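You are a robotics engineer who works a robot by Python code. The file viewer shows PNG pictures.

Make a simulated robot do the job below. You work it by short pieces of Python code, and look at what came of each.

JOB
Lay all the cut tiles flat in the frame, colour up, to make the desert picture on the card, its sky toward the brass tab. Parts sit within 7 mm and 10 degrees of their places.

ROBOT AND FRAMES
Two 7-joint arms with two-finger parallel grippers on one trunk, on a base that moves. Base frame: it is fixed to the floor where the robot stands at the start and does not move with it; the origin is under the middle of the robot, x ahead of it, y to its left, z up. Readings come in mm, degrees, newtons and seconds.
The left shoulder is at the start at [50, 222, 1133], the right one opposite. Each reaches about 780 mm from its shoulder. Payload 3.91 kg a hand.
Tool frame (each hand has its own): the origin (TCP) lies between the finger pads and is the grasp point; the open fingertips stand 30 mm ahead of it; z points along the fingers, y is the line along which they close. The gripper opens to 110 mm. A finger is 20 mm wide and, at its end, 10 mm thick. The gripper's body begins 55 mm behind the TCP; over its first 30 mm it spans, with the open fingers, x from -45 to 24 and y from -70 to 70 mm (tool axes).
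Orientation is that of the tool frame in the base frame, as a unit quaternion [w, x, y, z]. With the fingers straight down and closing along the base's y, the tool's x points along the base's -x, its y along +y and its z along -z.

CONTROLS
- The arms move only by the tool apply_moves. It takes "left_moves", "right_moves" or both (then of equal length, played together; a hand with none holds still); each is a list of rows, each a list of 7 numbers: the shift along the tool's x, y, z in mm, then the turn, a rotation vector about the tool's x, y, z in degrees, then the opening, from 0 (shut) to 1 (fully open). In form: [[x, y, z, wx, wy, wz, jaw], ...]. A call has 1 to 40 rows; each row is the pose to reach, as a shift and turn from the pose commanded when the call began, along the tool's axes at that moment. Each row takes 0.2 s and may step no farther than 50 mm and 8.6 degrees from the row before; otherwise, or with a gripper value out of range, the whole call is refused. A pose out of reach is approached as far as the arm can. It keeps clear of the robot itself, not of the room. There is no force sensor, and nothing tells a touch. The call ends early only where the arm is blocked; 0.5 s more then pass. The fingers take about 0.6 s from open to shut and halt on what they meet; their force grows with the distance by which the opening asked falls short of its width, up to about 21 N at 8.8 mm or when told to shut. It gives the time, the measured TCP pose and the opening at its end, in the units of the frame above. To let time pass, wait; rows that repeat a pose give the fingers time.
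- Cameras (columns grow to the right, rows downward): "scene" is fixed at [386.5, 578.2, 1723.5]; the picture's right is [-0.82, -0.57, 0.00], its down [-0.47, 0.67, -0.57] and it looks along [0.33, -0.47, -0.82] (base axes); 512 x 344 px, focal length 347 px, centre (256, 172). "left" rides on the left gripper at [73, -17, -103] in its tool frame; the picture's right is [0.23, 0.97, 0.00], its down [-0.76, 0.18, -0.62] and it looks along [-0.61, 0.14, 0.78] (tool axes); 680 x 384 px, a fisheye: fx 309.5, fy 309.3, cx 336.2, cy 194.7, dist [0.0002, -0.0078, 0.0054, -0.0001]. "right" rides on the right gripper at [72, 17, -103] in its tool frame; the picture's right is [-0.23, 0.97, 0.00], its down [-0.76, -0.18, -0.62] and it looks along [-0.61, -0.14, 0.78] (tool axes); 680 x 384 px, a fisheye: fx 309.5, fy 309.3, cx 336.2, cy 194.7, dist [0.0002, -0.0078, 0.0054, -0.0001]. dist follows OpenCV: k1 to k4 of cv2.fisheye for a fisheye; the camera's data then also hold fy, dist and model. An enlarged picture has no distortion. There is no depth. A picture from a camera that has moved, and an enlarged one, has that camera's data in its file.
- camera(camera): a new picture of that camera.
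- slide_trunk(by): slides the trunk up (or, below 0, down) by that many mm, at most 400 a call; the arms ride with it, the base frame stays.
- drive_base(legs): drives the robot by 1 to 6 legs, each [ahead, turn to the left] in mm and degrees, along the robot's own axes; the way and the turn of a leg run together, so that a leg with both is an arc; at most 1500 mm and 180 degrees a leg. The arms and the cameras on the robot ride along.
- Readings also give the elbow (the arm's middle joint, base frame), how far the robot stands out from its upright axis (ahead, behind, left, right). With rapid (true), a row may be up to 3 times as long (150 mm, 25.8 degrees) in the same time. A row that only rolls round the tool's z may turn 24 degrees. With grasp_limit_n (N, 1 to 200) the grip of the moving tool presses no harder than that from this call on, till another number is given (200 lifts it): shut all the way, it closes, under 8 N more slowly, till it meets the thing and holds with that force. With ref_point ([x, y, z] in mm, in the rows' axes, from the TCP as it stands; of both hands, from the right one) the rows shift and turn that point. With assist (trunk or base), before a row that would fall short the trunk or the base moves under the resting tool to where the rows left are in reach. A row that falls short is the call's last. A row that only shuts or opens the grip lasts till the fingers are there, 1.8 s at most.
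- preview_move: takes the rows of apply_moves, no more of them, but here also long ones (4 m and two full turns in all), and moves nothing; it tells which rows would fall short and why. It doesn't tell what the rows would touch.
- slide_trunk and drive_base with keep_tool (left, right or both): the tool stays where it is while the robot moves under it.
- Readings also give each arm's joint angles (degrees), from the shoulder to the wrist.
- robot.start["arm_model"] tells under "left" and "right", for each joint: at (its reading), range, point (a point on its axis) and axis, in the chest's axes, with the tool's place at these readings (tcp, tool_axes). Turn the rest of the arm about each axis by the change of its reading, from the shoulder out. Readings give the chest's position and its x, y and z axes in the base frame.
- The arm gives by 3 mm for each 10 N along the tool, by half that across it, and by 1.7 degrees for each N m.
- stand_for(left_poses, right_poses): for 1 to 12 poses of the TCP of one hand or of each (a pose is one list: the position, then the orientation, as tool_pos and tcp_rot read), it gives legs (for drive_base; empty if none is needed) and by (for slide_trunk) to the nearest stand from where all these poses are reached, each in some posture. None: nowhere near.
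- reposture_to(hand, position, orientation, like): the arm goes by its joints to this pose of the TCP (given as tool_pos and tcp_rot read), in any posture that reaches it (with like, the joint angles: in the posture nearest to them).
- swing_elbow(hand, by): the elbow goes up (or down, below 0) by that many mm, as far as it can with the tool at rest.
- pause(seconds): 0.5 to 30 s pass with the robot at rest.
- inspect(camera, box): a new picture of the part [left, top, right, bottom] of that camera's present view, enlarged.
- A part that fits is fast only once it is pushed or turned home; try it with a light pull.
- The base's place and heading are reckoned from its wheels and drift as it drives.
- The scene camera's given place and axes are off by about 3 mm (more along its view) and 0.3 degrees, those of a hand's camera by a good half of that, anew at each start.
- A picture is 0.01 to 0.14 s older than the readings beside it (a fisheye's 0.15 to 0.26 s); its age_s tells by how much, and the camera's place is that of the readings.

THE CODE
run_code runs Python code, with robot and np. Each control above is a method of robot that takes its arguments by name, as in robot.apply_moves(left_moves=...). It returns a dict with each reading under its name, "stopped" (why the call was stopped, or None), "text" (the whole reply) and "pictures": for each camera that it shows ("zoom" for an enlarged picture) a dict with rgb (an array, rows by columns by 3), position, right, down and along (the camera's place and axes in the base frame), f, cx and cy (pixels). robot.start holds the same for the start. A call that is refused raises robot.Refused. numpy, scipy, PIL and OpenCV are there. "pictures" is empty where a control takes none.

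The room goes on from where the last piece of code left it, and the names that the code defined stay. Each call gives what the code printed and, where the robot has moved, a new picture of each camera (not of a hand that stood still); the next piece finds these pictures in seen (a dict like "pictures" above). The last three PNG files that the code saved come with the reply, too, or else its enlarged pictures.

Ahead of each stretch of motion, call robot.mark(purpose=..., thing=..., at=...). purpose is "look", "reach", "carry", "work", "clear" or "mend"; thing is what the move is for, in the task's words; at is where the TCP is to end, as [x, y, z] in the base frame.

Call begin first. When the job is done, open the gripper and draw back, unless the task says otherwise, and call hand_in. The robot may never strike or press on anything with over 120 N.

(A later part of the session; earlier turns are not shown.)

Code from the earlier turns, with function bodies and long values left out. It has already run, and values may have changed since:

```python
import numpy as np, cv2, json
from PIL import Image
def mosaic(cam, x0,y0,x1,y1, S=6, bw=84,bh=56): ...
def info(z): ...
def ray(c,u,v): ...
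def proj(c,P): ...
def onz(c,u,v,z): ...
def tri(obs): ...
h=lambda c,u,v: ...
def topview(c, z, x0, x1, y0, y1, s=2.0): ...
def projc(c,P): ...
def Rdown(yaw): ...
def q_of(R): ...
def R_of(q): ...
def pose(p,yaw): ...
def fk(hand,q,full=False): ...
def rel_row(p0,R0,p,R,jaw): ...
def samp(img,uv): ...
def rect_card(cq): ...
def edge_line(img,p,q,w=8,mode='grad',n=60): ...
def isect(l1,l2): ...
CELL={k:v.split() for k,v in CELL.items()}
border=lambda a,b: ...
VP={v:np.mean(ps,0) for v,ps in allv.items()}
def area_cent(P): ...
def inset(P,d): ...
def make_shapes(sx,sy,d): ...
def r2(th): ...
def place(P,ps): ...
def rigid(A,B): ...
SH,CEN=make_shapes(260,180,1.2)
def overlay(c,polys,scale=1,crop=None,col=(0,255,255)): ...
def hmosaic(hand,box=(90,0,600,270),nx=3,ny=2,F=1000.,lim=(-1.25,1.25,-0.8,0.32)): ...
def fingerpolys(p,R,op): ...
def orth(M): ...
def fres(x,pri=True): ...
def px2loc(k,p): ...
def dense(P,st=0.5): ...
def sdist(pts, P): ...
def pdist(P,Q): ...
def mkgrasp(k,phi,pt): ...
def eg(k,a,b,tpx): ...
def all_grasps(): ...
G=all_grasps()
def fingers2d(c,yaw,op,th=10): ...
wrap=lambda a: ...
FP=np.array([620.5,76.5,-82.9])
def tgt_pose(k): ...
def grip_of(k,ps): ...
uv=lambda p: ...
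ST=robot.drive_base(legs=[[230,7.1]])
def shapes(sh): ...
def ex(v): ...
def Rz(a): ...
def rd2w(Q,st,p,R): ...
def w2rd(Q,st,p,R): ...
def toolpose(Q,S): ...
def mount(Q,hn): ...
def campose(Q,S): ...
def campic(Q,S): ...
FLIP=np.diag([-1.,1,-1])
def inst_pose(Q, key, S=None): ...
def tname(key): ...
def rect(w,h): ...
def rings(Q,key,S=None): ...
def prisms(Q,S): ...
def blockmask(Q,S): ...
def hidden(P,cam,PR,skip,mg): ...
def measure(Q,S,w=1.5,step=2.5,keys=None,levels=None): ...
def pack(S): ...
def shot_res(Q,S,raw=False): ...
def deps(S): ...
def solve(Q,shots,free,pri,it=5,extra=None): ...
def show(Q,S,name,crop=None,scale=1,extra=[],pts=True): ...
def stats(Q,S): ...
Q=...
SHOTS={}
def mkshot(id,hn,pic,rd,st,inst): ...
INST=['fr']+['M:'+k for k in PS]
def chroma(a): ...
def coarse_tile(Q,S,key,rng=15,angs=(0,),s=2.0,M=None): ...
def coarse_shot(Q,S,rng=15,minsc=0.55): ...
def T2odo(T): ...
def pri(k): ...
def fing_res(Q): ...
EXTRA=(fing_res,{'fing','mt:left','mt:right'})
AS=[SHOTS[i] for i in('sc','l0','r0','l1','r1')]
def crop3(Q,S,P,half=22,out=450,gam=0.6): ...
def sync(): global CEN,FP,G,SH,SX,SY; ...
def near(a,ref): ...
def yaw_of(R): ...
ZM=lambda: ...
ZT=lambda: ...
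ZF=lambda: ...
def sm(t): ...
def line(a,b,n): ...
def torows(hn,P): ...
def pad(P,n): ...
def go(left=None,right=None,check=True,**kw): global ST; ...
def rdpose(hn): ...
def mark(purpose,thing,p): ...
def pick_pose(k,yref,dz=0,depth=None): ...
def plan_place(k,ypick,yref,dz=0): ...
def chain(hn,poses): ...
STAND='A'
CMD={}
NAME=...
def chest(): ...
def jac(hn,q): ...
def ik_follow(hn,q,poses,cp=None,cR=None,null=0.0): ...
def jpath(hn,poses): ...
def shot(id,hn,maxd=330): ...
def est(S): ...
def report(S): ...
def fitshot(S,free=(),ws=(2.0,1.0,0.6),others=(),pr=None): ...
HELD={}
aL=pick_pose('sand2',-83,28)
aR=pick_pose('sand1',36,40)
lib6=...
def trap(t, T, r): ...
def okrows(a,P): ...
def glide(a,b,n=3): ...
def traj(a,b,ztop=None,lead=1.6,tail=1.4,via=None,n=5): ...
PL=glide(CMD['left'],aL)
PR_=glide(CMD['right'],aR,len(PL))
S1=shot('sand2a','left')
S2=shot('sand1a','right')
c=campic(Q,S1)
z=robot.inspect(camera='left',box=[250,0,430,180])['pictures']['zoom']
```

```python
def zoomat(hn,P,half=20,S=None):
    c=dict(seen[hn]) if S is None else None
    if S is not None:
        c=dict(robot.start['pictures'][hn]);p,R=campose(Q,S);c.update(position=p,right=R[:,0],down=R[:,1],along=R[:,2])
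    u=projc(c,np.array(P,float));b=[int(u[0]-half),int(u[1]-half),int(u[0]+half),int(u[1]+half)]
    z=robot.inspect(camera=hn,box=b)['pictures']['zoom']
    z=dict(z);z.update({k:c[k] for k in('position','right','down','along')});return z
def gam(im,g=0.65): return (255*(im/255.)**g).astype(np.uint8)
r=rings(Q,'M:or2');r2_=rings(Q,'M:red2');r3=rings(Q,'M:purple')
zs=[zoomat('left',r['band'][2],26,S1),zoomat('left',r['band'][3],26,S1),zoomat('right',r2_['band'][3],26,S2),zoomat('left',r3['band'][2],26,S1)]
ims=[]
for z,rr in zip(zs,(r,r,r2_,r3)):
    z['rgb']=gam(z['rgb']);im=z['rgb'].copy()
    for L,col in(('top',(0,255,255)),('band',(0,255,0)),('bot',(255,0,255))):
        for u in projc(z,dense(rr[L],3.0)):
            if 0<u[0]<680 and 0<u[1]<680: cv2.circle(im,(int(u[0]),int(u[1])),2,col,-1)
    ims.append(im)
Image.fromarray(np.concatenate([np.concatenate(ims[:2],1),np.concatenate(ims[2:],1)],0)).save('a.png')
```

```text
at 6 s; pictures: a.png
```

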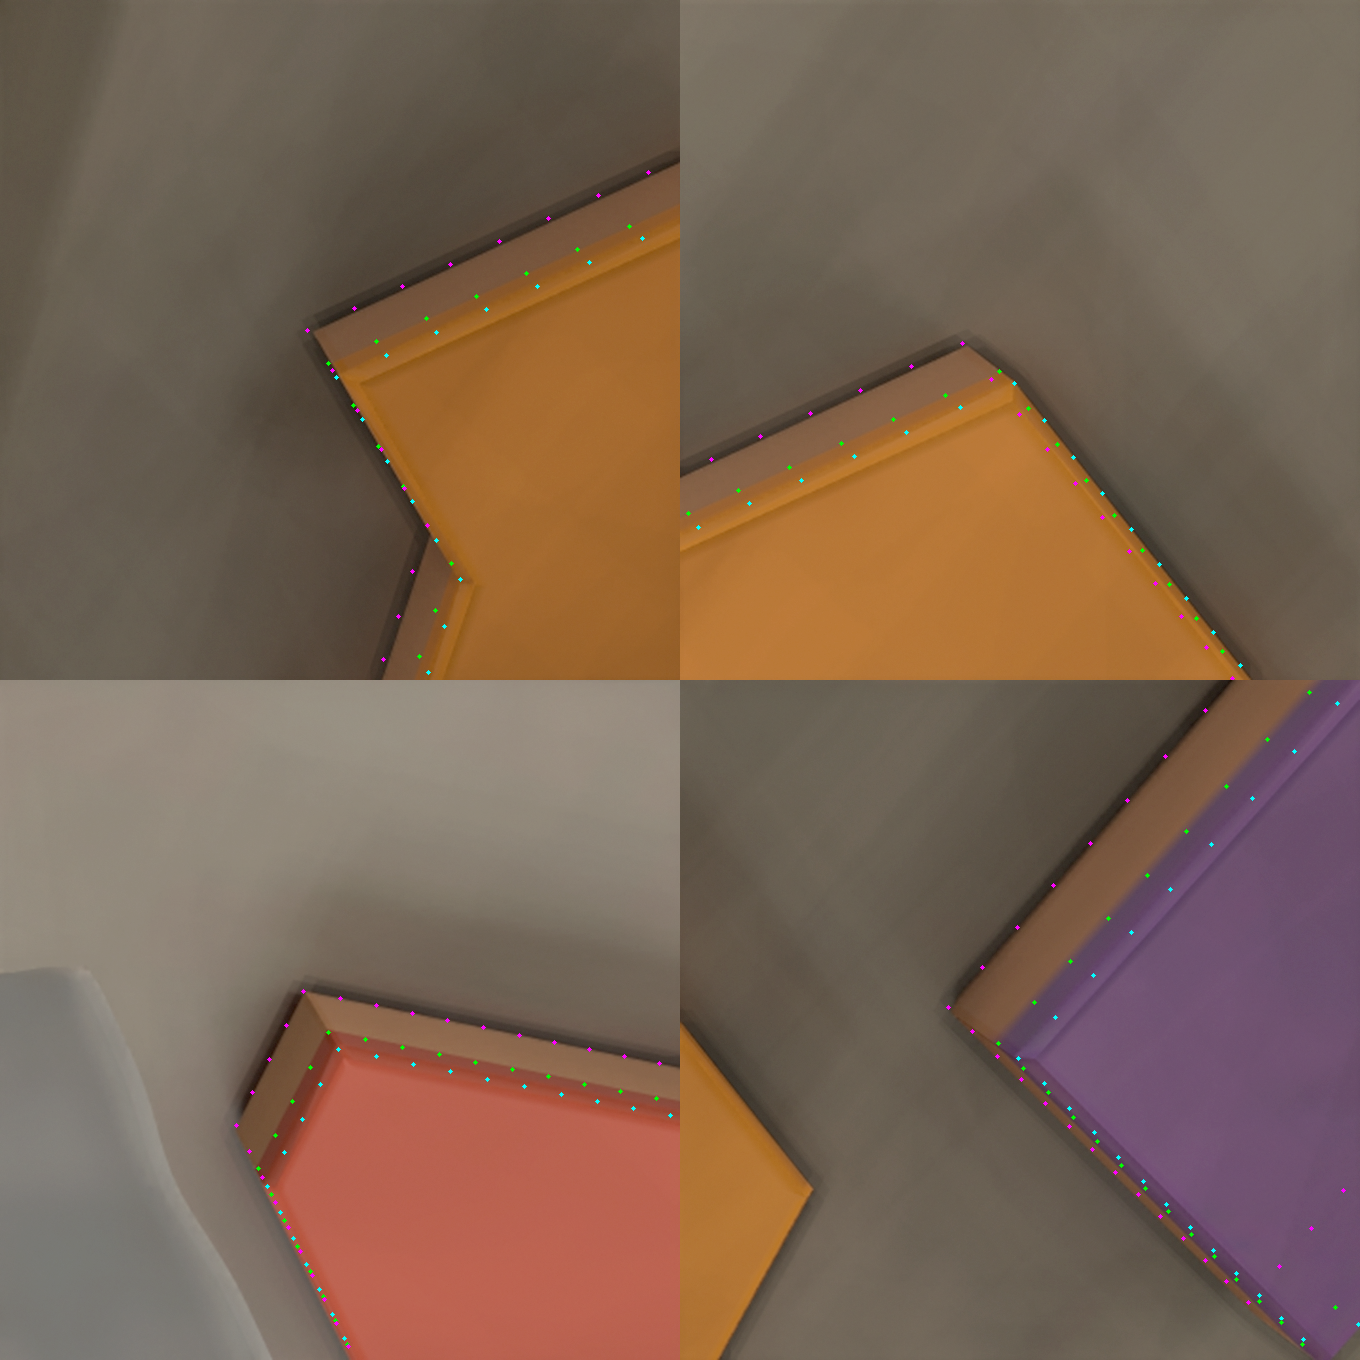

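```python
def retire(key):
    n=0
    while key+':%d'%n in Q:n+=1
    new=key+':%d'%n;Q[new]=Q[key].copy();return new
def rename_in(S,a,b):
    S['inst']=[b if k==a else k for k in S['inst']];S['obs']=[((b,)+o[1:]) if o[0]==a else o for o in S.get('obs',[])]
old=retire('M:sand2')
for S in AS: rename_in(S,'M:sand2',old)
A=place(SH['sand2'],Q['M:sand2'])
Q['M:sand2']=rigid(SH['sand2'][[3,2,1]],[(466.5,400),(479.3,318.4),(512.5,323.1)]);print(Q['M:sand2'],Q[old])
fitshot(S1,['M:sand2'],ws=(1.5,0.7))
AS+=[S1,S2]
def globalBA(shots,remeasure=True,fixed=()):
    for _ in range(2 if remeasure else 1):
        if remeasure:
            for S in shots:S['rob']=0.2;measure(Q,S,0.6,step=4 if S['id'] in('sc','l0','r0','l1','r1') else 2.5)
        used=set().union(*[deps(S) for S in shots])|{'fing'}
        sd=solve(Q,shots,[k for k in Q if k in used and k!='odo:A' and k not in fixed],pri,it=3,extra=EXTRA)
    print({k:Q[k].round(2).tolist() for k in('shape','thk','zm','frd','fr','mt:left','mt:right','fing')});sync();return sd
sd=globalBA(AS)
for S in AS[-2:]:report(S)
print({k:sd[k].round(2) for k in('zm','mt:left','mt:right','shape','M:sand2')})
for i in('l1','r1'):print(toolpose(Q,SHOTS[i])[0].round(2))
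```

```text
[489.62529583 365.62831647 -81.42514492] [500.98439821 337.62544358 -83.51740303]
{'shape': [259.3, 179.76, 0.72], 'thk': [8.97, 2.57], 'zm': [812.83], 'frd': [261.32, 181.85, 12.0, 8.22, 13.01], 'fr': [606.99, 82.59, -82.84], 'mt:left': [-1.37, 0.15, -0.32, -0.07, -0.11, 0.17], 'mt:right': [1.12, 1.34, -1.67, 0.02, -0.05, -0.19], 'fing': [0.61, -0.03]}
sand2a band n93 0.09/0.22 bot n119 -0.07/0.21 top n175 0.06/0.21
  actual-cmd [ 0.51 -0.31  0.23  0.1 ] tilt [-0.09 -0.07] vis-read [ 0.35  0.22 -0.01 -0.06 -0.07 -0.01] op 47.4 tips over mat 33.08
sand1a band n56 0.05/0.08 bot n70 -0.03/0.11 it n2 0.06/0.08 top n177 0.10/0.15
  actual-cmd [ 1.09  0.1  -0.47 -0.03] tilt [0.11 0.2 ] vis-read [ 0.76  0.4  -0.15  0.04 -0.08  0.01] op 46.8 tips over mat 44.38
{'zm': array([0.53]), 'mt:left': array([0.3 , 0.17, 0.51, 0.05, 0.05, 0.04]), 'mt:right': array([0.31, 0.18, 0.51, 0.05, 0.06, 0.04]), 'shape': array([0.31, 0.21, 0.02]), 'M:sand2': array([0.36, 0.34, 0.14])}
[ 546.94  257.27 1133.47]
[ 619.49  -56.11 1133.23]
at 6 s; pictures: none, as the robot has not moved
```

```python
DEPTH=3.2;ERR={}
lib7=r'''
def seterr(S): ERR[S['hand']]=est(S)[0]-S['cmd'][:4]
def comp(hn,t): t=np.array(t,float).copy();t[:4]-=ERR[hn];return t
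def descend(a,b,zclear):
    # sideways part ends before the height zclear, the rest is straight down
    a=np.array(a,float);b=np.array(b,float);d=np.linalg.norm(b[:2]-a[:2]);dz=a[2]-b[2]
    n=max(3,int(np.ceil(dz/9)))+(2 if d>6 else 0)
    while True:
        t=np.arange(1,n+1)/n;Z=sm(t);f=np.clip((a[2]-zclear)/dz,0.05,1);L=sm(Z/f) if d<6 else sm(t/(np.arccos(1-2*f)/np.pi))
        P=a+L[:,None]*(b-a);P[:,2]=a[2]-dz*Z
        if okrows(a,P):return P
        n+=1
def grab(hn,k,force=12):
    t=pick_pose(k,CMD[hn][3]);mark('reach',NAME[k],t)
    go(**{hn:descend(CMD[hn],comp(hn,t),ZT()+30+8)})
    c=CMD[hn].copy();c[4]=0
    go(**{hn:[c]},grasp_limit_n=force,check=False)
    print(k,'opening',ST[hn+'_opening'],'width %.1f'%G[k]['w'],'t',ST['t'])
def inhand_init(S,key_from,k):
    p,R=toolpose(Q,S);q,Rq=inst_pose(Q,key_from);M=FLIP@R.T@Rq
    Q['H:'+k]=np.r_[R.T@(q-p),np.degrees(np.arctan2(M[1,0],M[0,0])),0,0]
def gripshot(hn,k):
    global INST
    S=shot(k+'g',hn);S['inst']=[x for x in S['inst'] if x!='M:'+k]
    Q['S:'+S['id']][:]=0
    key='M:%s:g'%k;Q[key]=Q['M:'+k].copy();S['inst'].append(key)
    fitshot(S,[key],ws=(2.5,1.2,0.6));report(S);print('  shift on closing',(Q[key]-Q['M:'+k]).round(2))
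    inhand_init(S,key,k);HELD[hn]='H:'+k;INST=[x for x in INST if x!='M:'+k]+['H:'+k];seterr(S)
    print('  in hand',Q['H:'+k].round(2));return S
def view(S,name='a.png',crop=(560,200,1440,860),scale=1.25,**kw): show(Q,S,name,crop,scale,**kw)
'''
exec(lib7);seterr(S1);seterr(S2)
grab('left','sand2')
Sg=gripshot('left','sand2');view(Sg)
```

```text
sand2 opening 34.5 width 34.4 t 8.3
sand2g band n53 0.08/0.26 bot n74 -0.21/0.34 top n102 0.06/0.17
  actual-cmd [ 0.82  0.17  0.21 -0.24] tilt [-0.12 -0.02] vis-read [ 0.11  0.49  0.01 -0.02  0.02  0.02] op 34.5 tips over mat 5.75
  shift on closing [ 0.34 -0.05  0.01]
  in hand [-0.48  0.47 26.78  0.35  0.    0.  ]
at 8 s; pictures: scene, left, a.png
```

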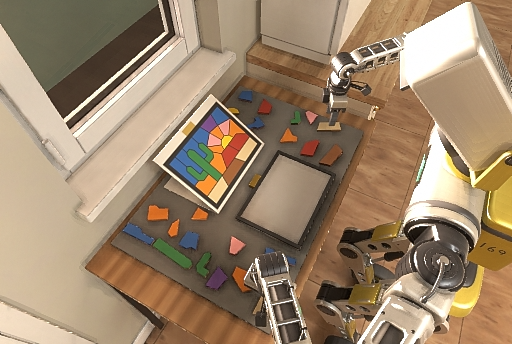

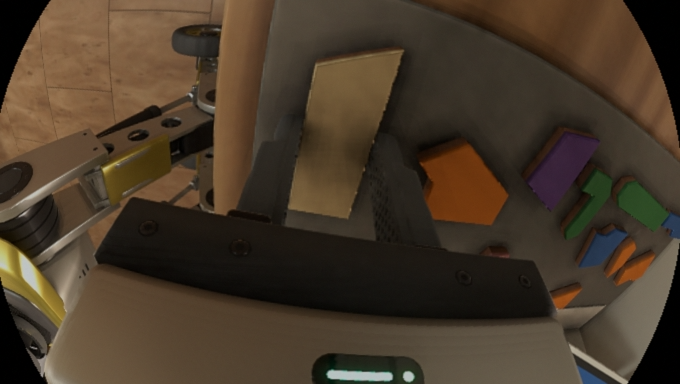

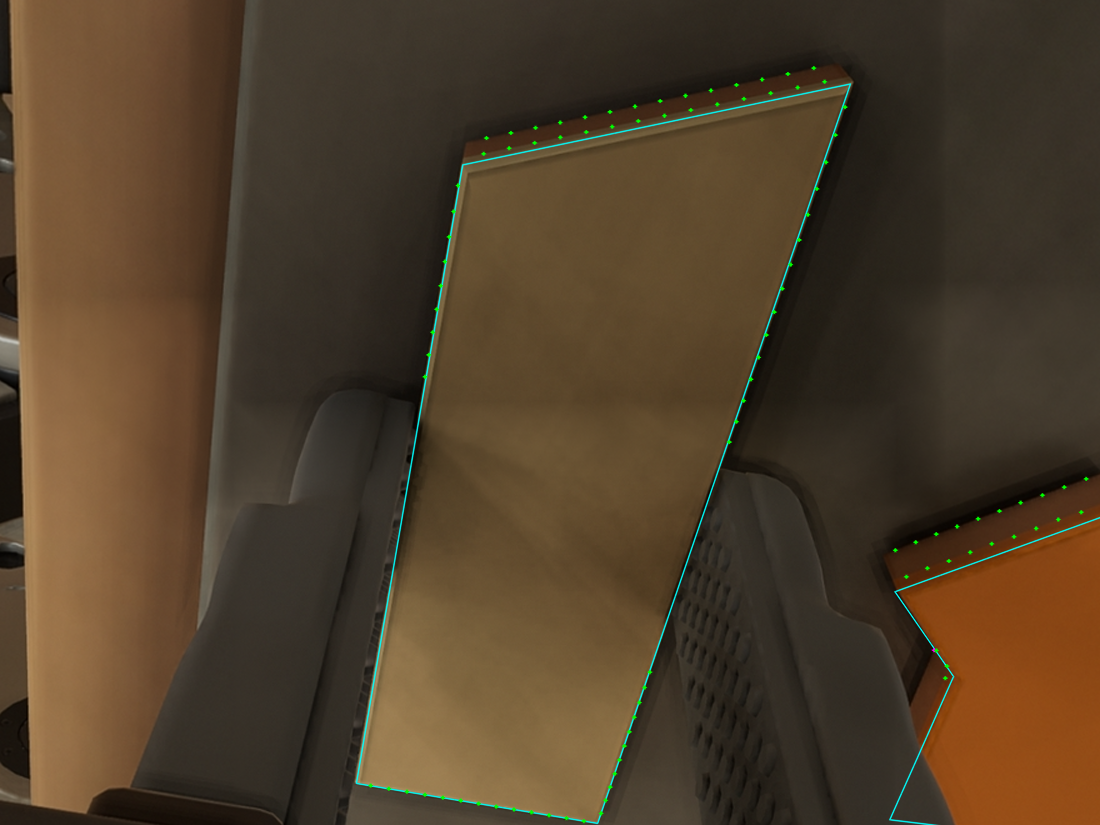

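```python
lib8=r'''
from scipy.optimize import minimize
def contacts():
    sx,sy,ins=Q['shape'];C_={k:np.array([[(VP[v][0]-760)*sx/1334,(550-VP[v][1])*sy/913] for v in vs]) for k,vs in CELL.items()}
    out=[];ks=list(C_)
    for a,i in enumerate(ks):
        P=C_[i];sg=np.sign(area_cent(P)[0])
        for m in range(len(P)):
            A,B=P[m],P[(m+1)%len(P)];Ln=np.linalg.norm(B-A);e=(B-A)/Ln;n=sg*np.array([e[1],-e[0]])
            for ax,half,Wd in((0,sx/2,Q['frd'][0]/2),(1,sy/2,Q['frd'][1]/2)):
                if abs(abs(A[ax])-half)<0.01 and abs(A[ax]-B[ax])<0.01:
                    out+=[(i,None,x,n,ins+Wd-half) for x in(A,B)]
            for j in ks[a+1:]:
                R_=C_[j]
                for l in range(len(R_)):
                    U,V_=R_[l],R_[(l+1)%len(R_)]
                    if abs((U-A)@n)>0.8 or abs((V_-A)@n)>0.8:continue
                    t0,t1=sorted([(U-A)@e,(V_-A)@e]);t0=max(t0,0);t1=min(t1,Ln)
                    if t1-t0>0.8: out+=[(i,j,A+e*t,n,2*ins) for t in(t0,t1)]
    return out
def dev_of(ps,k):
    c=r2(-FP[2])@(np.array(ps[:2])-FP[:2]);return np.r_[c-CEN[k],wrap(ps[2]-FP[2])]
def pose_of(dv,k): return np.r_[place((CEN[k]+dv[:2])[None],FP)[0],FP[2]+dv[2]]
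def placed(): return [k[2:] for k in INST if k[:2]=='I:']
def best_layout(cur=None,wcur=2.5,tau=0.45):
    CT=contacts();done=placed();free=[k for k in CELL if k not in done];ix={k:3*i for i,k in enumerate(free)}
    A=np.zeros((len(CT),3*len(free)));g0=np.zeros(len(CT));w=np.ones(len(CT))
    for r,(i,j,x,n,g) in enumerate(CT):
        g0[r]=g
        for k,s in((i,-1),(j,1)):
            if k is None:continue
            d=x-CEN[k];row=s*np.array([n[0],n[1],np.radians(1)*(d[0]*n[1]-d[1]*n[0])])
            if k in ix:A[r,ix[k]:ix[k]+3]+=row
            else:g0[r]+=row@dev_of(Q['I:'+k],k)
        if cur in(i,j) and all(k is None or k==cur or k in done for k in(i,j)):w[r]=wcur
        if j is None:w[r]*=0.6
    act=np.abs(A).sum(1)>0
    def f(x):
        e=w*np.exp(-(g0+A@x-1.4)/tau)*act;return e.sum()+0.02*x@x,-(A.T@e)/tau+0.04*x
    x=minimize(f,np.zeros(A.shape[1]),jac=True,method='L-BFGS-B').x;g=g0+A@x
    return {k:x[ix[k]:ix[k]+3] for k in free},g[act].min(),[(CT[r][0],CT[r][1],round(g[r],2)) for r in np.where(act)[0][np.argsort(g[act])[:3]]]
def clearances(k,ps):
    P=place(SH[k],ps);o={}
    for j in placed():
        if j==k:continue
        Pj=place(SH[j],Q['I:'+j])
        if np.linalg.norm(Pj.mean(0)-P.mean(0))<130:
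            d=pdist(P,Pj)
            if d<4:o[j]=round(float(d),2)
    d=-sdist(P,place(rect(*Q['frd'][:2]),Q['fr'])).max()
    if d<4:o['rim']=round(float(d),2)
    return o
TOPX=0.85;CLR=1.1;REL=4.5
def tool_for(hn,k,ps,yref):
    H=Q['H:'+k];yaw=near(ps[2]-H[3],yref);R=Rdown(yaw);off=R@H[:3]
    xy=ps[:2]-off[:2];zset=ZF()+Q['thk'][0]+H[2]
    F=fingers2d(xy,yaw,G[k]['w']-0.5,th=10+REL/2+1.5)
    over=[j for j in placed() if j!=k and min(pdist(f,place(SH[j],Q['I:'+j])) for f in F)<1.0]
    z=max(zset+0.1,ZF()+Q['thk'][0]+TOPX+CLR+30) if over else zset+0.1
    return np.array([xy[0],xy[1],z,yaw,0]),zset,over
def carry(hn,k,yref,via=None,lift=48,hover=5.5):
    lay,gm,worst=best_layout(k);ps=pose_of(lay[k],k);t,zset,over=tool_for(hn,k,ps,yref)
    print(k,'dev',lay[k].round(2),'layout min gap %.2f'%gm,'fingers over',over)
    hv=t.copy();hv[2]=zset+Q['thk'][0]+TOPX+hover
    mark('carry',NAME[k],t)
    go(**{hn:traj(CMD[hn],comp(hn,hv),ztop=CMD[hn][2]+lift,via=via,lead=1.6,tail=1.6)})
def tile_now(S,k):
    p,R=inst_pose(Q,'H:'+k,S);return np.array([p[0],p[1],np.degrees(np.arctan2(R[1,0],R[0,0]))]),p[2]-Q['thk'][0]-ZF()
def placeshot(hn,k,tag):
    S=shot(k+tag,hn);H0=Q['H:'+k].copy();vis=[x for x in S['inst'] if x[0]=='I'];I0={x:Q[x].copy() for x in vis}
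    def pr(key):
        if key=='H:'+k:return H0,[1,1,0.15,1.5,0.35,0.35]
        if key in I0:return I0[key],[0.15,0.15,0.2]
        return pri(key)
    fitshot(S,['H:'+k],ws=(2.0,1.0),pr=pr);fitshot(S,['H:'+k]+vis,ws=(0.6,0.5),pr=pr);report(S);seterr(S)
    mv={x[2:]:(Q[x]-I0[x]).round(2).tolist() for x in vis if np.abs(Q[x]-I0[x]).max()>0.2}
    print('  slip',(Q['H:'+k]-H0).round(2),'moved',mv)
    lay,gm,worst=best_layout(k);ps=pose_of(lay[k],k);now,hb=tile_now(S,k)
    d=now-ps;d[2]=wrap(d[2])
    print('  off target',d.round(2),'bottom over floor %.2f'%hb,'tips over floor %.2f'%(est(S)[0][2]-30-ZF()),'\n  clear now',clearances(k,now),'at target',clearances(k,ps),'worst',worst)
    S['tgt']=ps;S['off']=d;return S
def lower(hn,k,S,only_xy=False,dz=0):
    t,zset,over=tool_for(hn,k,S['tgt'],CMD[hn][3]);mark('carry',NAME[k],t);t[2]+=dz
    c=comp(hn,t)
    if only_xy: c[2]=CMD[hn][2];go(**{hn:line(CMD[hn],c,2)});return
    a=CMD[hn];zc=zset+Q['thk'][0]+TOPX+2.0-ERR[hn][2]
    if a[2]>zc+0.5:
        m=c.copy();m[2]=(a[2]+zc)/2+0.5;m2=c.copy();m2[2]=zc;P=np.r_[[m,m2],m2+np.array([0.35,0.75,1.0])[:,None]*(c-m2)]
    else: P=line(a,c,2)
    go(**{hn:P})
def release(hn,k):
    global INST
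    c=CMD[hn].copy();c[4]=ST[hn+'_opening']+REL;mark('clear',NAME[k],c)
    go(**{hn:[c]},check=False)
def relshot(hn,k,S0):
    global INST
    now,_=tile_now(S0,k);Q['I:'+k]=now.copy();HELD.pop(hn,None);INST=[x for x in INST if x!='H:'+k]
    if 'I:'+k not in INST:INST.append('I:'+k)
    S=shot(k+'r',hn);vis=[x for x in S['inst'] if x[0]=='I'];I0={x:Q[x].copy() for x in vis}
    Q['S:'+S['id']][:3]=est(S0)[0][:3]-rd2w(Q,STAND,S['p'],S['R'])[0]
    def pr(key):
        if key=='I:'+k:return I0[key],[2,2,3]
        if key in I0:return I0[key],[0.2,0.2,0.3]
        return pri(key)
    fitshot(S,['I:'+k],ws=(2.0,1.0),pr=pr);fitshot(S,vis,ws=(0.6,0.5),pr=pr);report(S);seterr(S)
    mv={x[2:]:(Q[x]-I0[x]).round(2).tolist() for x in vis if np.abs(Q[x]-I0[x]).max()>0.2}
    print('  moved',mv,'\n  dev',dev_of(Q['I:'+k],k).round(2),'clear',clearances(k,Q['I:'+k]),'layout',best_layout()[2] if len(placed())<22 else '')
    return S
'''
exec(lib8);print(len(contacts()),best_layout()[1:])
carry('left','sand2',-83)
Sh=placeshot('left','sand2','h');show(Q,Sh,'a.png',extra=[(place(SH['sand2'],Sh['tgt']),ZF(),(255,255,0))])
```

```text
150 (np.float64(0.9121907518198171), [('brown', None, np.float64(0.91)), ('blue1', None, np.float64(0.95)), ('brown', None, np.float64(1.0))])
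sand2 dev [-0.12 -0.36  0.13] layout min gap 0.91 fingers over []
sand2h band n14 0.03/0.04 bot n21 -0.07/0.15 ib n18 0.09/0.13 it n45 0.03/0.23 top n48 0.06/0.09
  actual-cmd [ 0.99 -1.31  0.99 -0.03] tilt [-0.22 -0.12] vis-read [ 0.27 -0.82  0.71 -0.04  0.02 -0.04] op 34.2 tips over mat 30.08
  slip [ 0.04 -0.02 -0.1   0.01  0.16  0.23] moved {}
  off target [ 0.21 -1.55  0.22] bottom over floor 16.21 tips over floor 21.86 
  clear now {'rim': 0.18} at target {'rim': 1.31} worst [('brown', None, np.float64(0.91)), ('blue1', None, np.float64(0.94)), ('blue1', None, np.float64(1.01))]
at 12 s; pictures: scene, left, a.png
```

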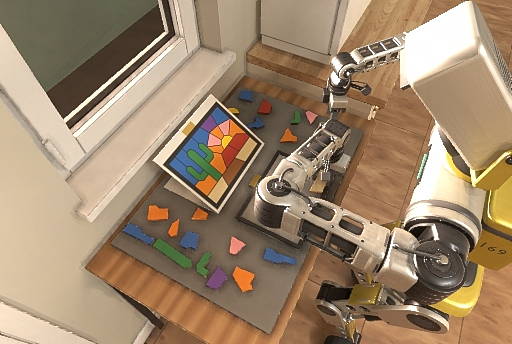

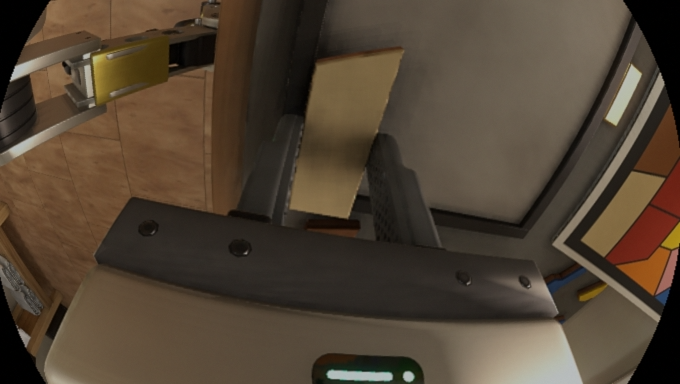

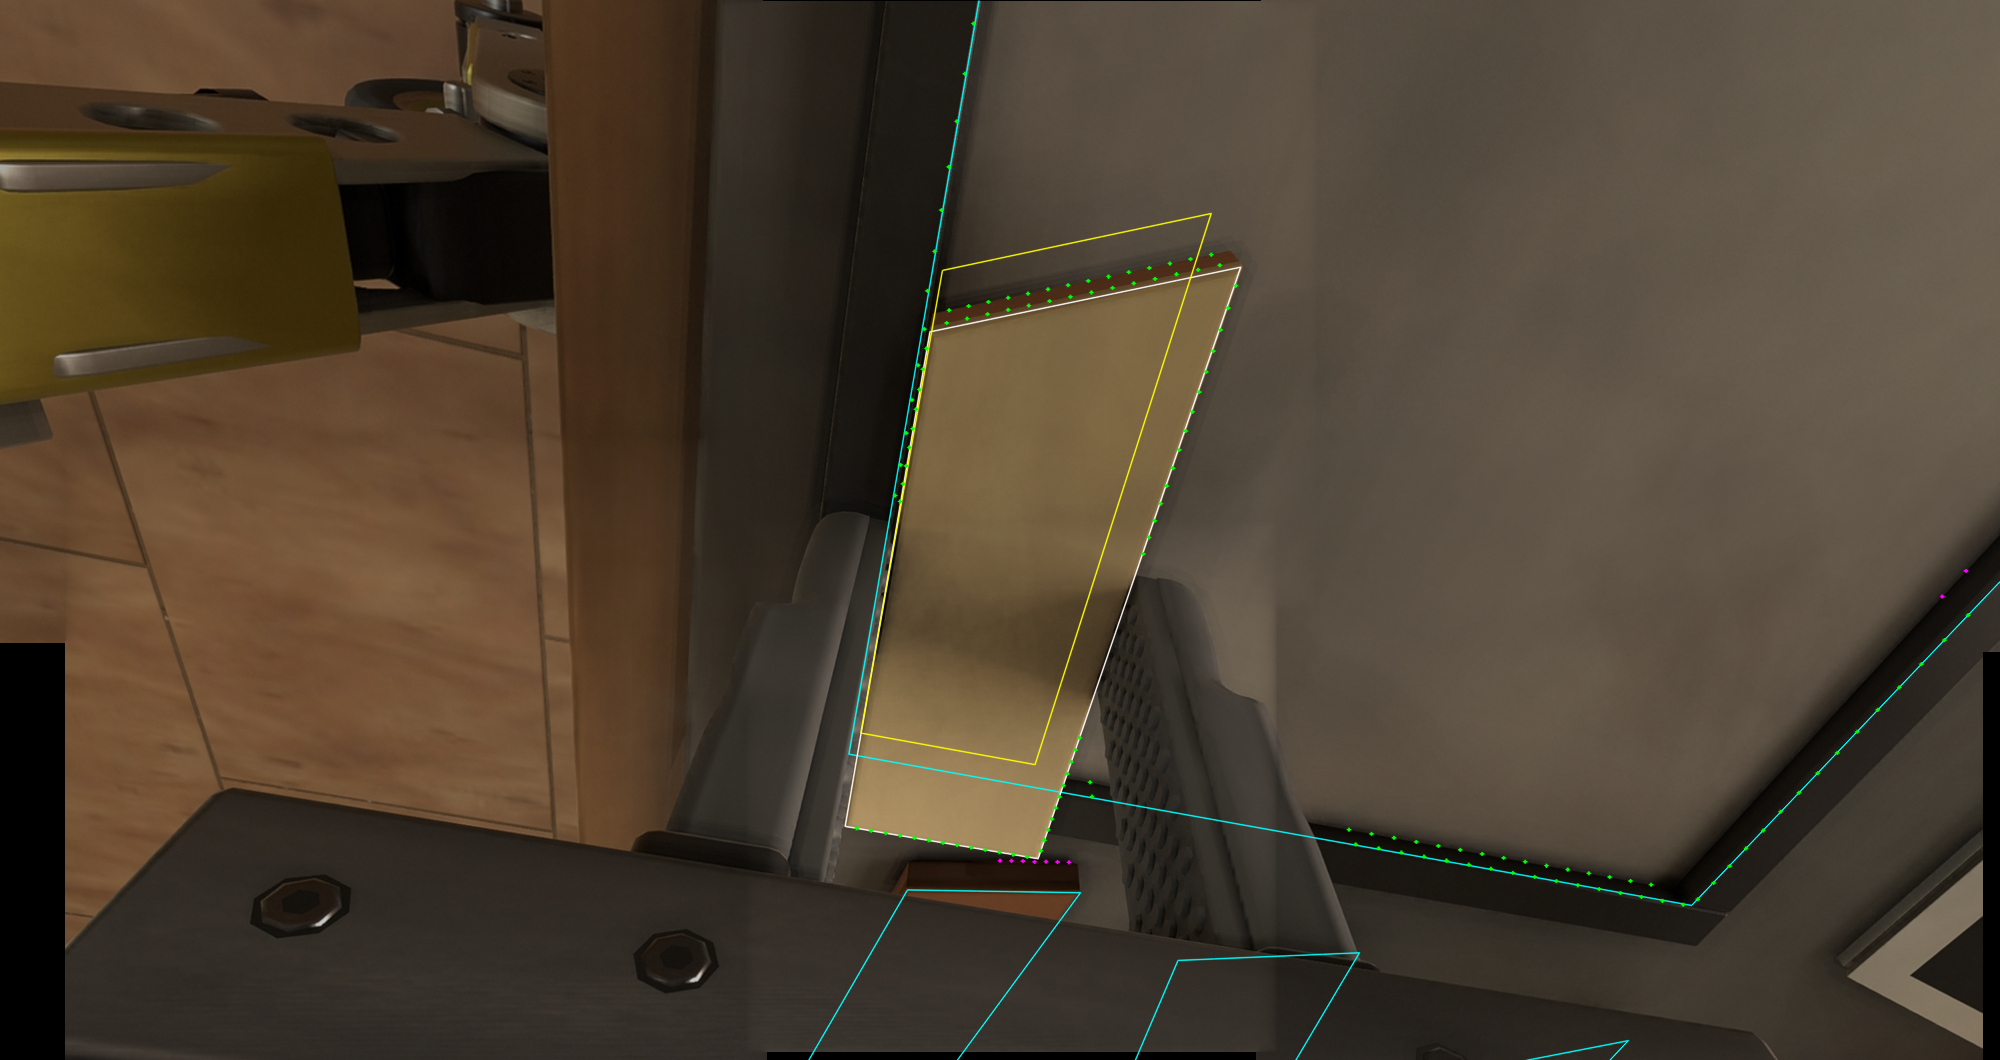

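```python
lib8=lib8.replace("wcur=2.5,tau=0.45","wcur=3.0,tau=0.2").replace("if j is None:w[r]*=0.6","").replace("0.02*x@x","0.1*x@x").replace("+0.04*x","+0.2*x");exec(lib8)
print(best_layout()[1:])
AS+=[Sg,Sh]
_H={'H:sand2':Q['H:sand2'].copy()}
_pri2=pri
def pri(k): return (np.r_[_H[k][:4],0,0],[1,1,0.15,1.5,0.35,0.35]) if k in _H else _pri2(k)
sd=globalBA(AS)
for S in AS[-4:]:report(S)
d=shot_res(Q,Sh,True)
for j,o in enumerate(Sh['obs']):print(o[:3],(Sh['pk'][0]==j).sum(),np.median(d[Sh['pk'][0]==j]).round(2),end=';')
lay,gm,worst=best_layout('sand2');ps=pose_of(lay['sand2'],'sand2');now,hb=tile_now(Sh,'sand2');print('\n',lay['sand2'],now-ps,hb,clearances('sand2',now),clearances('sand2',ps));Sh['tgt']=ps;seterr(Sh)
```

```text
(np.float64(1.3357803402022688), [('brown', None, np.float64(1.34)), ('blue1', None, np.float64(1.34)), ('blue1', None, np.float64(1.37))])
{'shape': [259.05, 179.65, 0.71], 'thk': [8.95, 2.6], 'zm': [812.56], 'frd': [261.23, 181.78, 12.0, 8.24, 12.96], 'fr': [607.0, 82.61, -82.82], 'mt:left': [-1.46, 0.23, 0.01, -0.05, -0.14, 0.17], 'mt:right': [0.93, 1.31, -1.37, 0.02, -0.04, -0.2], 'fing': [0.48, -0.03]}
sand2a band n94 0.07/0.18 bot n116 -0.02/0.20 top n175 0.05/0.18
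  actual-cmd [ 0.46 -0.22  0.17  0.1 ] tilt [-0.08 -0.08] vis-read [ 0.3   0.3  -0.07 -0.05 -0.08 -0.01] op 47.4 tips over mat 33.29
sand1a band n55 0.05/0.08 bot n70 -0.02/0.09 it n2 0.05/0.08 top n177 0.09/0.14
  actual-cmd [ 1.    0.17 -0.49 -0.02] tilt [0.11 0.21] vis-read [ 0.67  0.47 -0.18  0.04 -0.07  0.01] op 46.8 tips over mat 44.62
sand2g band n52 0.06/0.23 bot n70 -0.18/0.31 top n102 0.05/0.17
  actual-cmd [ 0.79  0.22  0.13 -0.23] tilt [-0.11 -0.04] vis-read [ 0.08  0.53 -0.07 -0.01  0.    0.02] op 34.5 tips over mat 5.94
sand2h band n14 0.02/0.04 bot n22 -0.09/0.18 ib n16 0.07/0.10 it n45 -0.02/0.22 top n48 0.04/0.05
  actual-cmd [ 1.   -1.17  0.92 -0.01] tilt [-0.23 -0.12] vis-read [ 0.28 -0.68  0.64 -0.04  0.03 -0.03] op 34.2 tips over mat 30.27
('fr', 'it', 0) 13 0.16;('fr', 'it', 1) 17 -0.1;('fr', 'ib', 1) 16 0.07;('fr', 'it', 2) 15 -0.0;('M:brown', 'bot', 1) 8 0.59;('H:sand2', 'top', 0) 26 0.07;('H:sand2', 'top', 1) 13 -0.02;('H:sand2', 'top', 2) 9 0.06;('H:sand2', 'band', 3) 14 0.02;('H:sand2', 'bot', 3) 14 -0.11;
 [ 0.00034546 -0.20786007  0.06479686] [-0.00192262 -1.43085563  0.27711567] 16.426771340380014 {'rim': 0.27} {'rim': 1.52}
at 12 s; pictures: none, as the robot has not moved
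```

```python
lower('left','sand2',Sh)
Sb=placeshot('left','sand2','b');view(Sb,crop=(600,150,1900,950),scale=1)
```

```text
sand2b band n14 0.04/0.06 bot n14 -0.11/0.16 ib n26 0.03/0.11 it n40 0.04/0.21 top n48 0.03/0.04
  actual-cmd [ 1.07 -0.75  1.2   0.25] tilt [-0.21 -0.08] vis-read [ 0.27  0.37 -0.08  0.03  0.04 -0.  ] op 34.2 tips over mat 14.24
  slip [-0.   -0.01 -0.05  0.01  0.05  0.08] moved {}
  off target [0.1  0.32 0.27] bottom over floor 0.44 tips over floor 5.99 
  clear now {'rim': 1.48} at target {'rim': 1.52} worst [('brown', None, np.float64(1.33)), ('blue1', None, np.float64(1.33)), ('blue1', None, np.float64(1.36))]
at 13 s; pictures: scene, left, a.png
```

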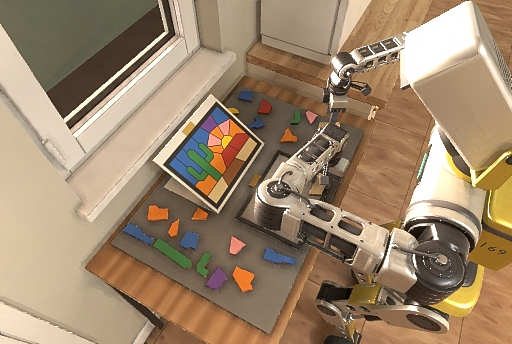

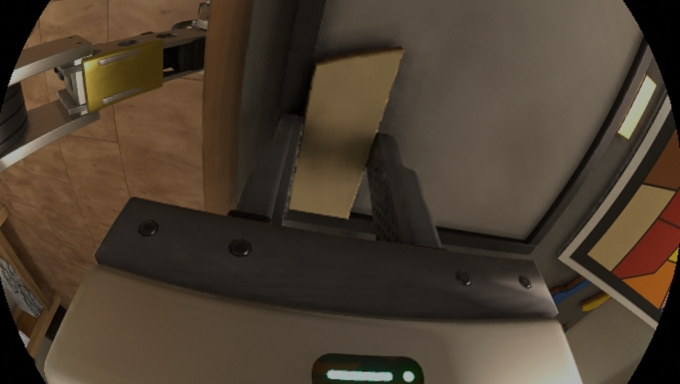

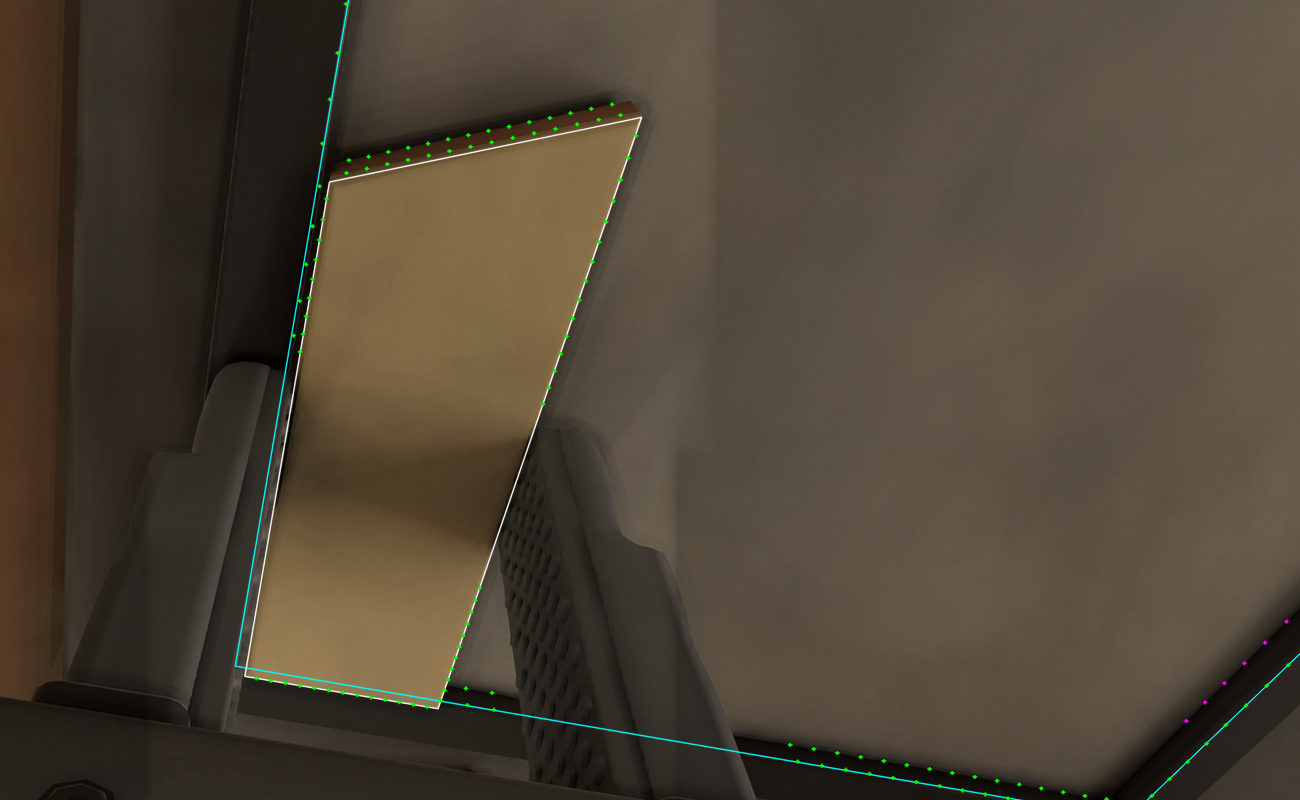

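```python
release('left','sand2');print(ST['left_opening'],ST['t'])
Sr=relshot('left','sand2',Sb);view(Sr,crop=(600,150,1900,950),scale=1)
```

```text
39.2 13.9
sand2r band n14 0.04/0.06 bot n14 -0.05/0.07 ib n25 -0.00/0.07 it n42 0.05/0.24 top n73 0.07/0.11
  actual-cmd [ 0.76 -1.26  0.8  -0.08] tilt [-0.11  0.09] vis-read [ 0.19 -0.64 -0.31 -0.    0.   -0.09] op 39.2 tips over mat 13.83
  moved {} 
  dev [-0.22 -0.02  0.17] clear {'rim': 1.64} layout [('brown', None, np.float64(1.31)), ('blue1', None, np.float64(1.33)), ('blue1', None, np.float64(1.35))]
at 14 s; pictures: scene, left, a.png
```

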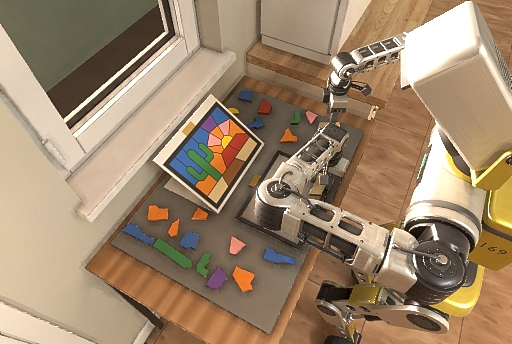

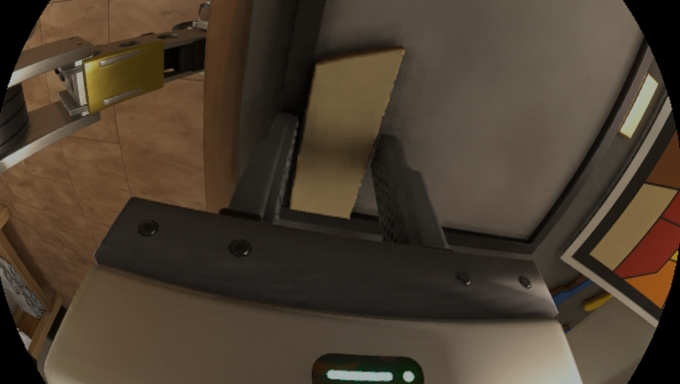

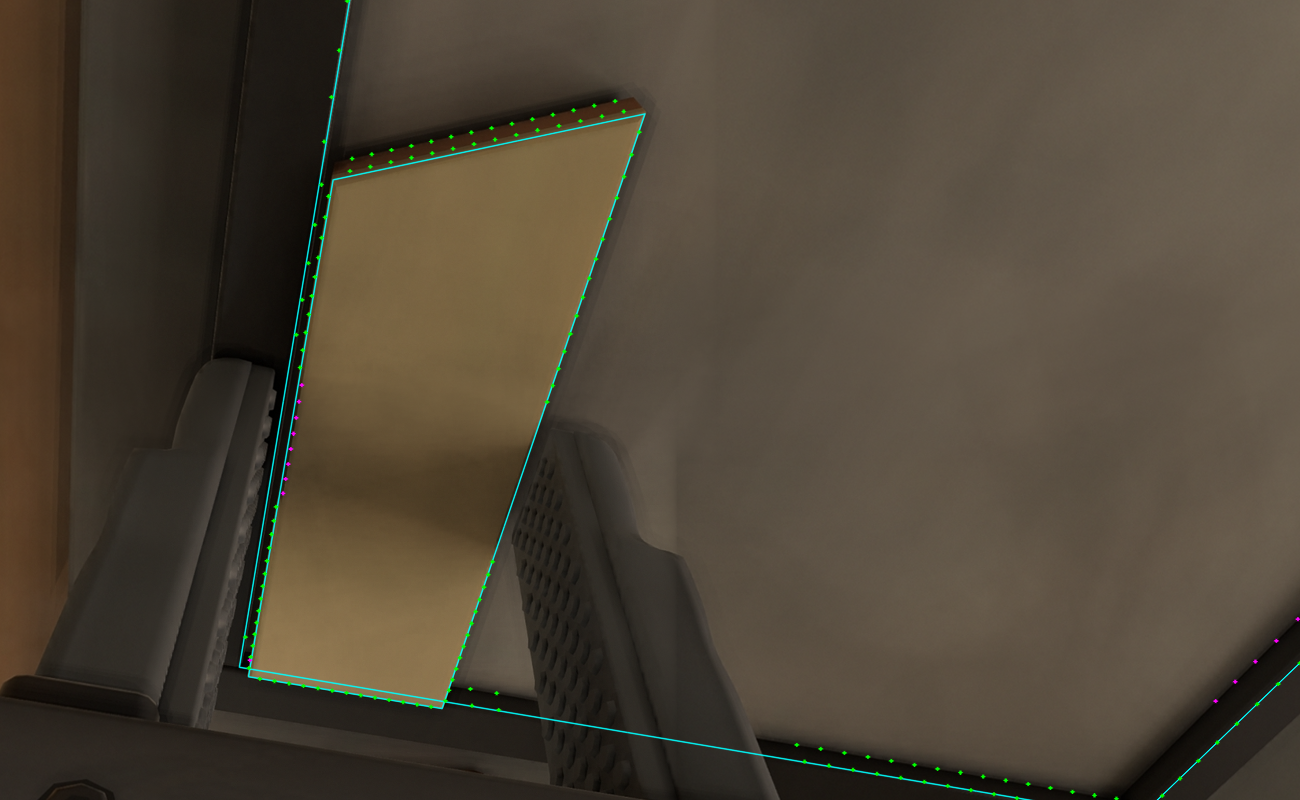

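```python
lib9=r'''
def topick(hn,k,yref,dz=24,via=None,zt=None):
    t=pick_pose(k,yref,dz);mark('reach',NAME[k],pick_pose(k,yref))
    go(**{hn:traj(CMD[hn],comp(hn,t),ztop=zt or ZF()+10+32+30,via=via,lead=1.8,tail=1.0)})
def pickshot(hn,k):
    S=shot(k+'a',hn);key='M:'+k;P0=Q[key].copy()
    pr=lambda x:(P0,[0.4,0.4,0.4]) if x==key else pri(x)
    fitshot(S,ws=(2.5,1.2));fitshot(S,[key],ws=(0.7,0.5),pr=pr);report(S);seterr(S)
    d=shot_res(Q,S,True);bad={}
    for j,o in enumerate(S['obs']):bad.setdefault(o[0],[]).extend(d[S['pk'][0]==j])
    print('  tile refit',(Q[key]-P0).round(2),{x:(len(v),round(float(np.mean(np.abs(v)<0.35)),2)) for x,v in bad.items()})
    sc,q,a,p=coarse_tile(Q,S,key,rng=8);print('  colour check %.2f'%sc,(q-p)[:2].round(1))
    t=pick_pose(k,CMD[hn][3]);F=fingers2d(t[:2],t[3],S['op'])
    print('  finger room',sorted([(round(float(min(pdist(f,place(SH[x[2:]],Q[x])) for f in F)),1),x) for x in INST if x[0]=='M'])[:3])
    S['ok']=len(bad.get(key,[]))>25 and np.mean(np.abs(bad[key])<0.35)>0.7 and np.abs(Q[key]-P0).max()<1.0
    return S
'''
exec(lib9)
topick('left','or2',-79);Sa=pickshot('left','or2');print(Sa['ok']);view(Sa,crop=(300,0,1900,950),scale=0.8)
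```

```text
or2a band n159 0.10/0.18 bot n190 -0.02/0.15 top n161 0.07/0.17
  actual-cmd [0.44 0.53 1.89 0.01] tilt [-0.21  0.  ] vis-read [-0.83  0.83  1.96 -0.02  0.11  0.06] op 65.1 tips over mat 30.85
  tile refit [ 0.03 -0.02 -0.09] {'M:or3': (46, 0.65), 'M:blue4': (102, 1.0), 'M:trunk': (37, 0.97), 'M:armL': (86, 0.99), 'M:purple': (80, 1.0), 'M:pink1': (33, 0.97), 'M:or2': (101, 1.0), 'M:blue2': (25, 1.0)}
  colour check 0.89 [-0.1  0.5]
  finger room [(6.1, 'M:or2'), (8.2, 'M:purple'), (31.7, 'M:pink1')]
True
at 17 s; pictures: scene, left, a.png
```

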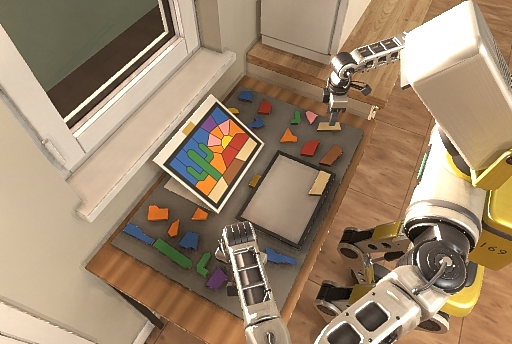

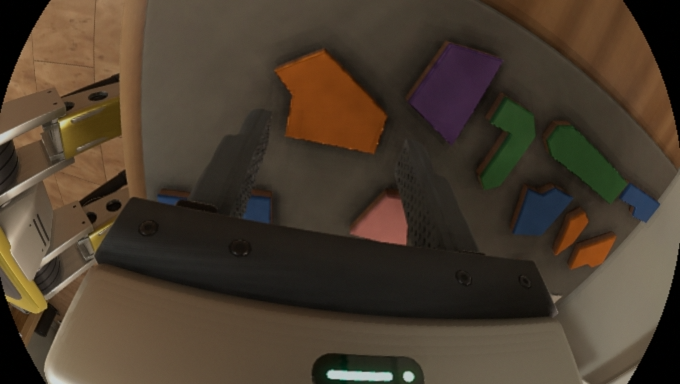

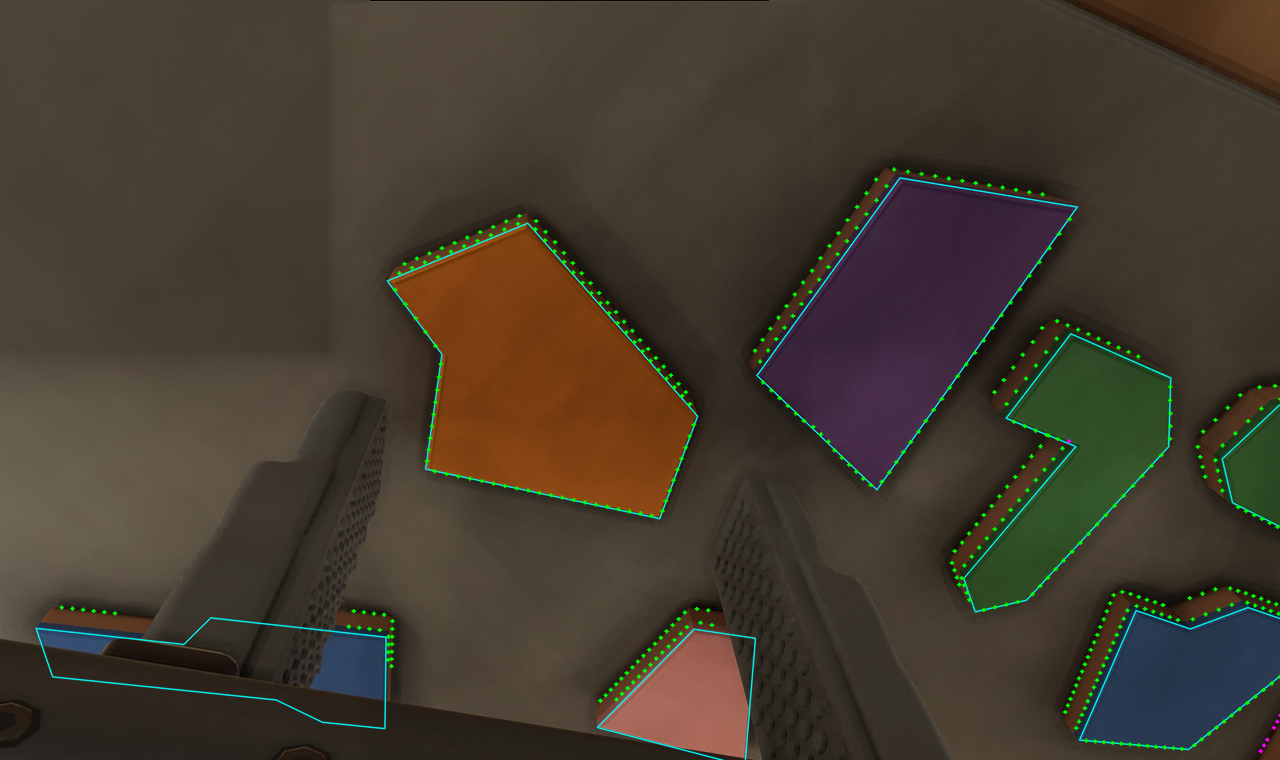

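```python
print(ST['text'])
z=robot.camera(camera='left');print(z['text'],info(z['pictures']['left']))
S=shot('or2a2','left');fitshot(S,ws=(2.5,1.2,0.6));report(S);print(S['p1'],S['pc'])
```

```text
t: 17.2
left_tool_pos: [574.2, 356.6, 870.4]
left_tcp_rot: [0.002, 0.63, 0.776, 0.0]
left_opening: 65.1
left_joint angles: [94.2, 66.2, -109.6, 113.5, 85.3, -74.7, -37.6]
left_elbow: [349.8, 521.0, 1139.9]
right_tool_pos: [640.8, -240.3, 887.3]
right_tcp_rot: [-0.002, -0.308, 0.952, 0.001]
right_opening: 46.8
right_joint angles: [84.9, 70.2, -95.3, 115.1, -95.7, 81.7, -163.4]
right_elbow: [451.9, -452.9, 1123.7]
left joints allow a turn about the tool's z of: [130.0, -210.0]
trunk travel left (down, up): [-375.0, 107.0]
robot x, y, heading: [223.2, 17.2, 7.0]
stands out: [447.0, 293.0, 554.0, 559.0]
chest position: [224.3, 17.0, 1134.1]
chest axes: [[0.9924, 0.1231, -0.0001], [-0.1231, 0.9924, 0.0], [0.0001, 0.0001, 1.0]]
taken {'position': [542.1, 425.0, 975.2], 'right': [0.9073, 0.4204, -0.001], 'down': [0.3283, -0.7072, 0.6261], 'along': [0.2625, -0.5684, -0.7798], 'f': 309.5, 'cx': 336.2, 'cy': 194.7, 'fy': 309.3, 'dist': [0.0002, -0.0078, 0.0054, -0.0001], 'model': 'fisheye', 'age_s': 0.18}
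or2a2 band n159 0.08/0.19 bot n189 -0.03/0.15 top n161 0.07/0.16
  actual-cmd [0.45 0.54 1.9  0.01] tilt [-0.21  0.01] vis-read [-0.82  0.84  1.97 -0.02  0.12  0.05] op 65.1 tips over mat 30.86
[574.2 356.6 870.4] [573.79557221 356.64737447 872.48530151]
at 17 s; pictures: 214_zoom.png, 215_zoom.png, 216_zoom.png
```

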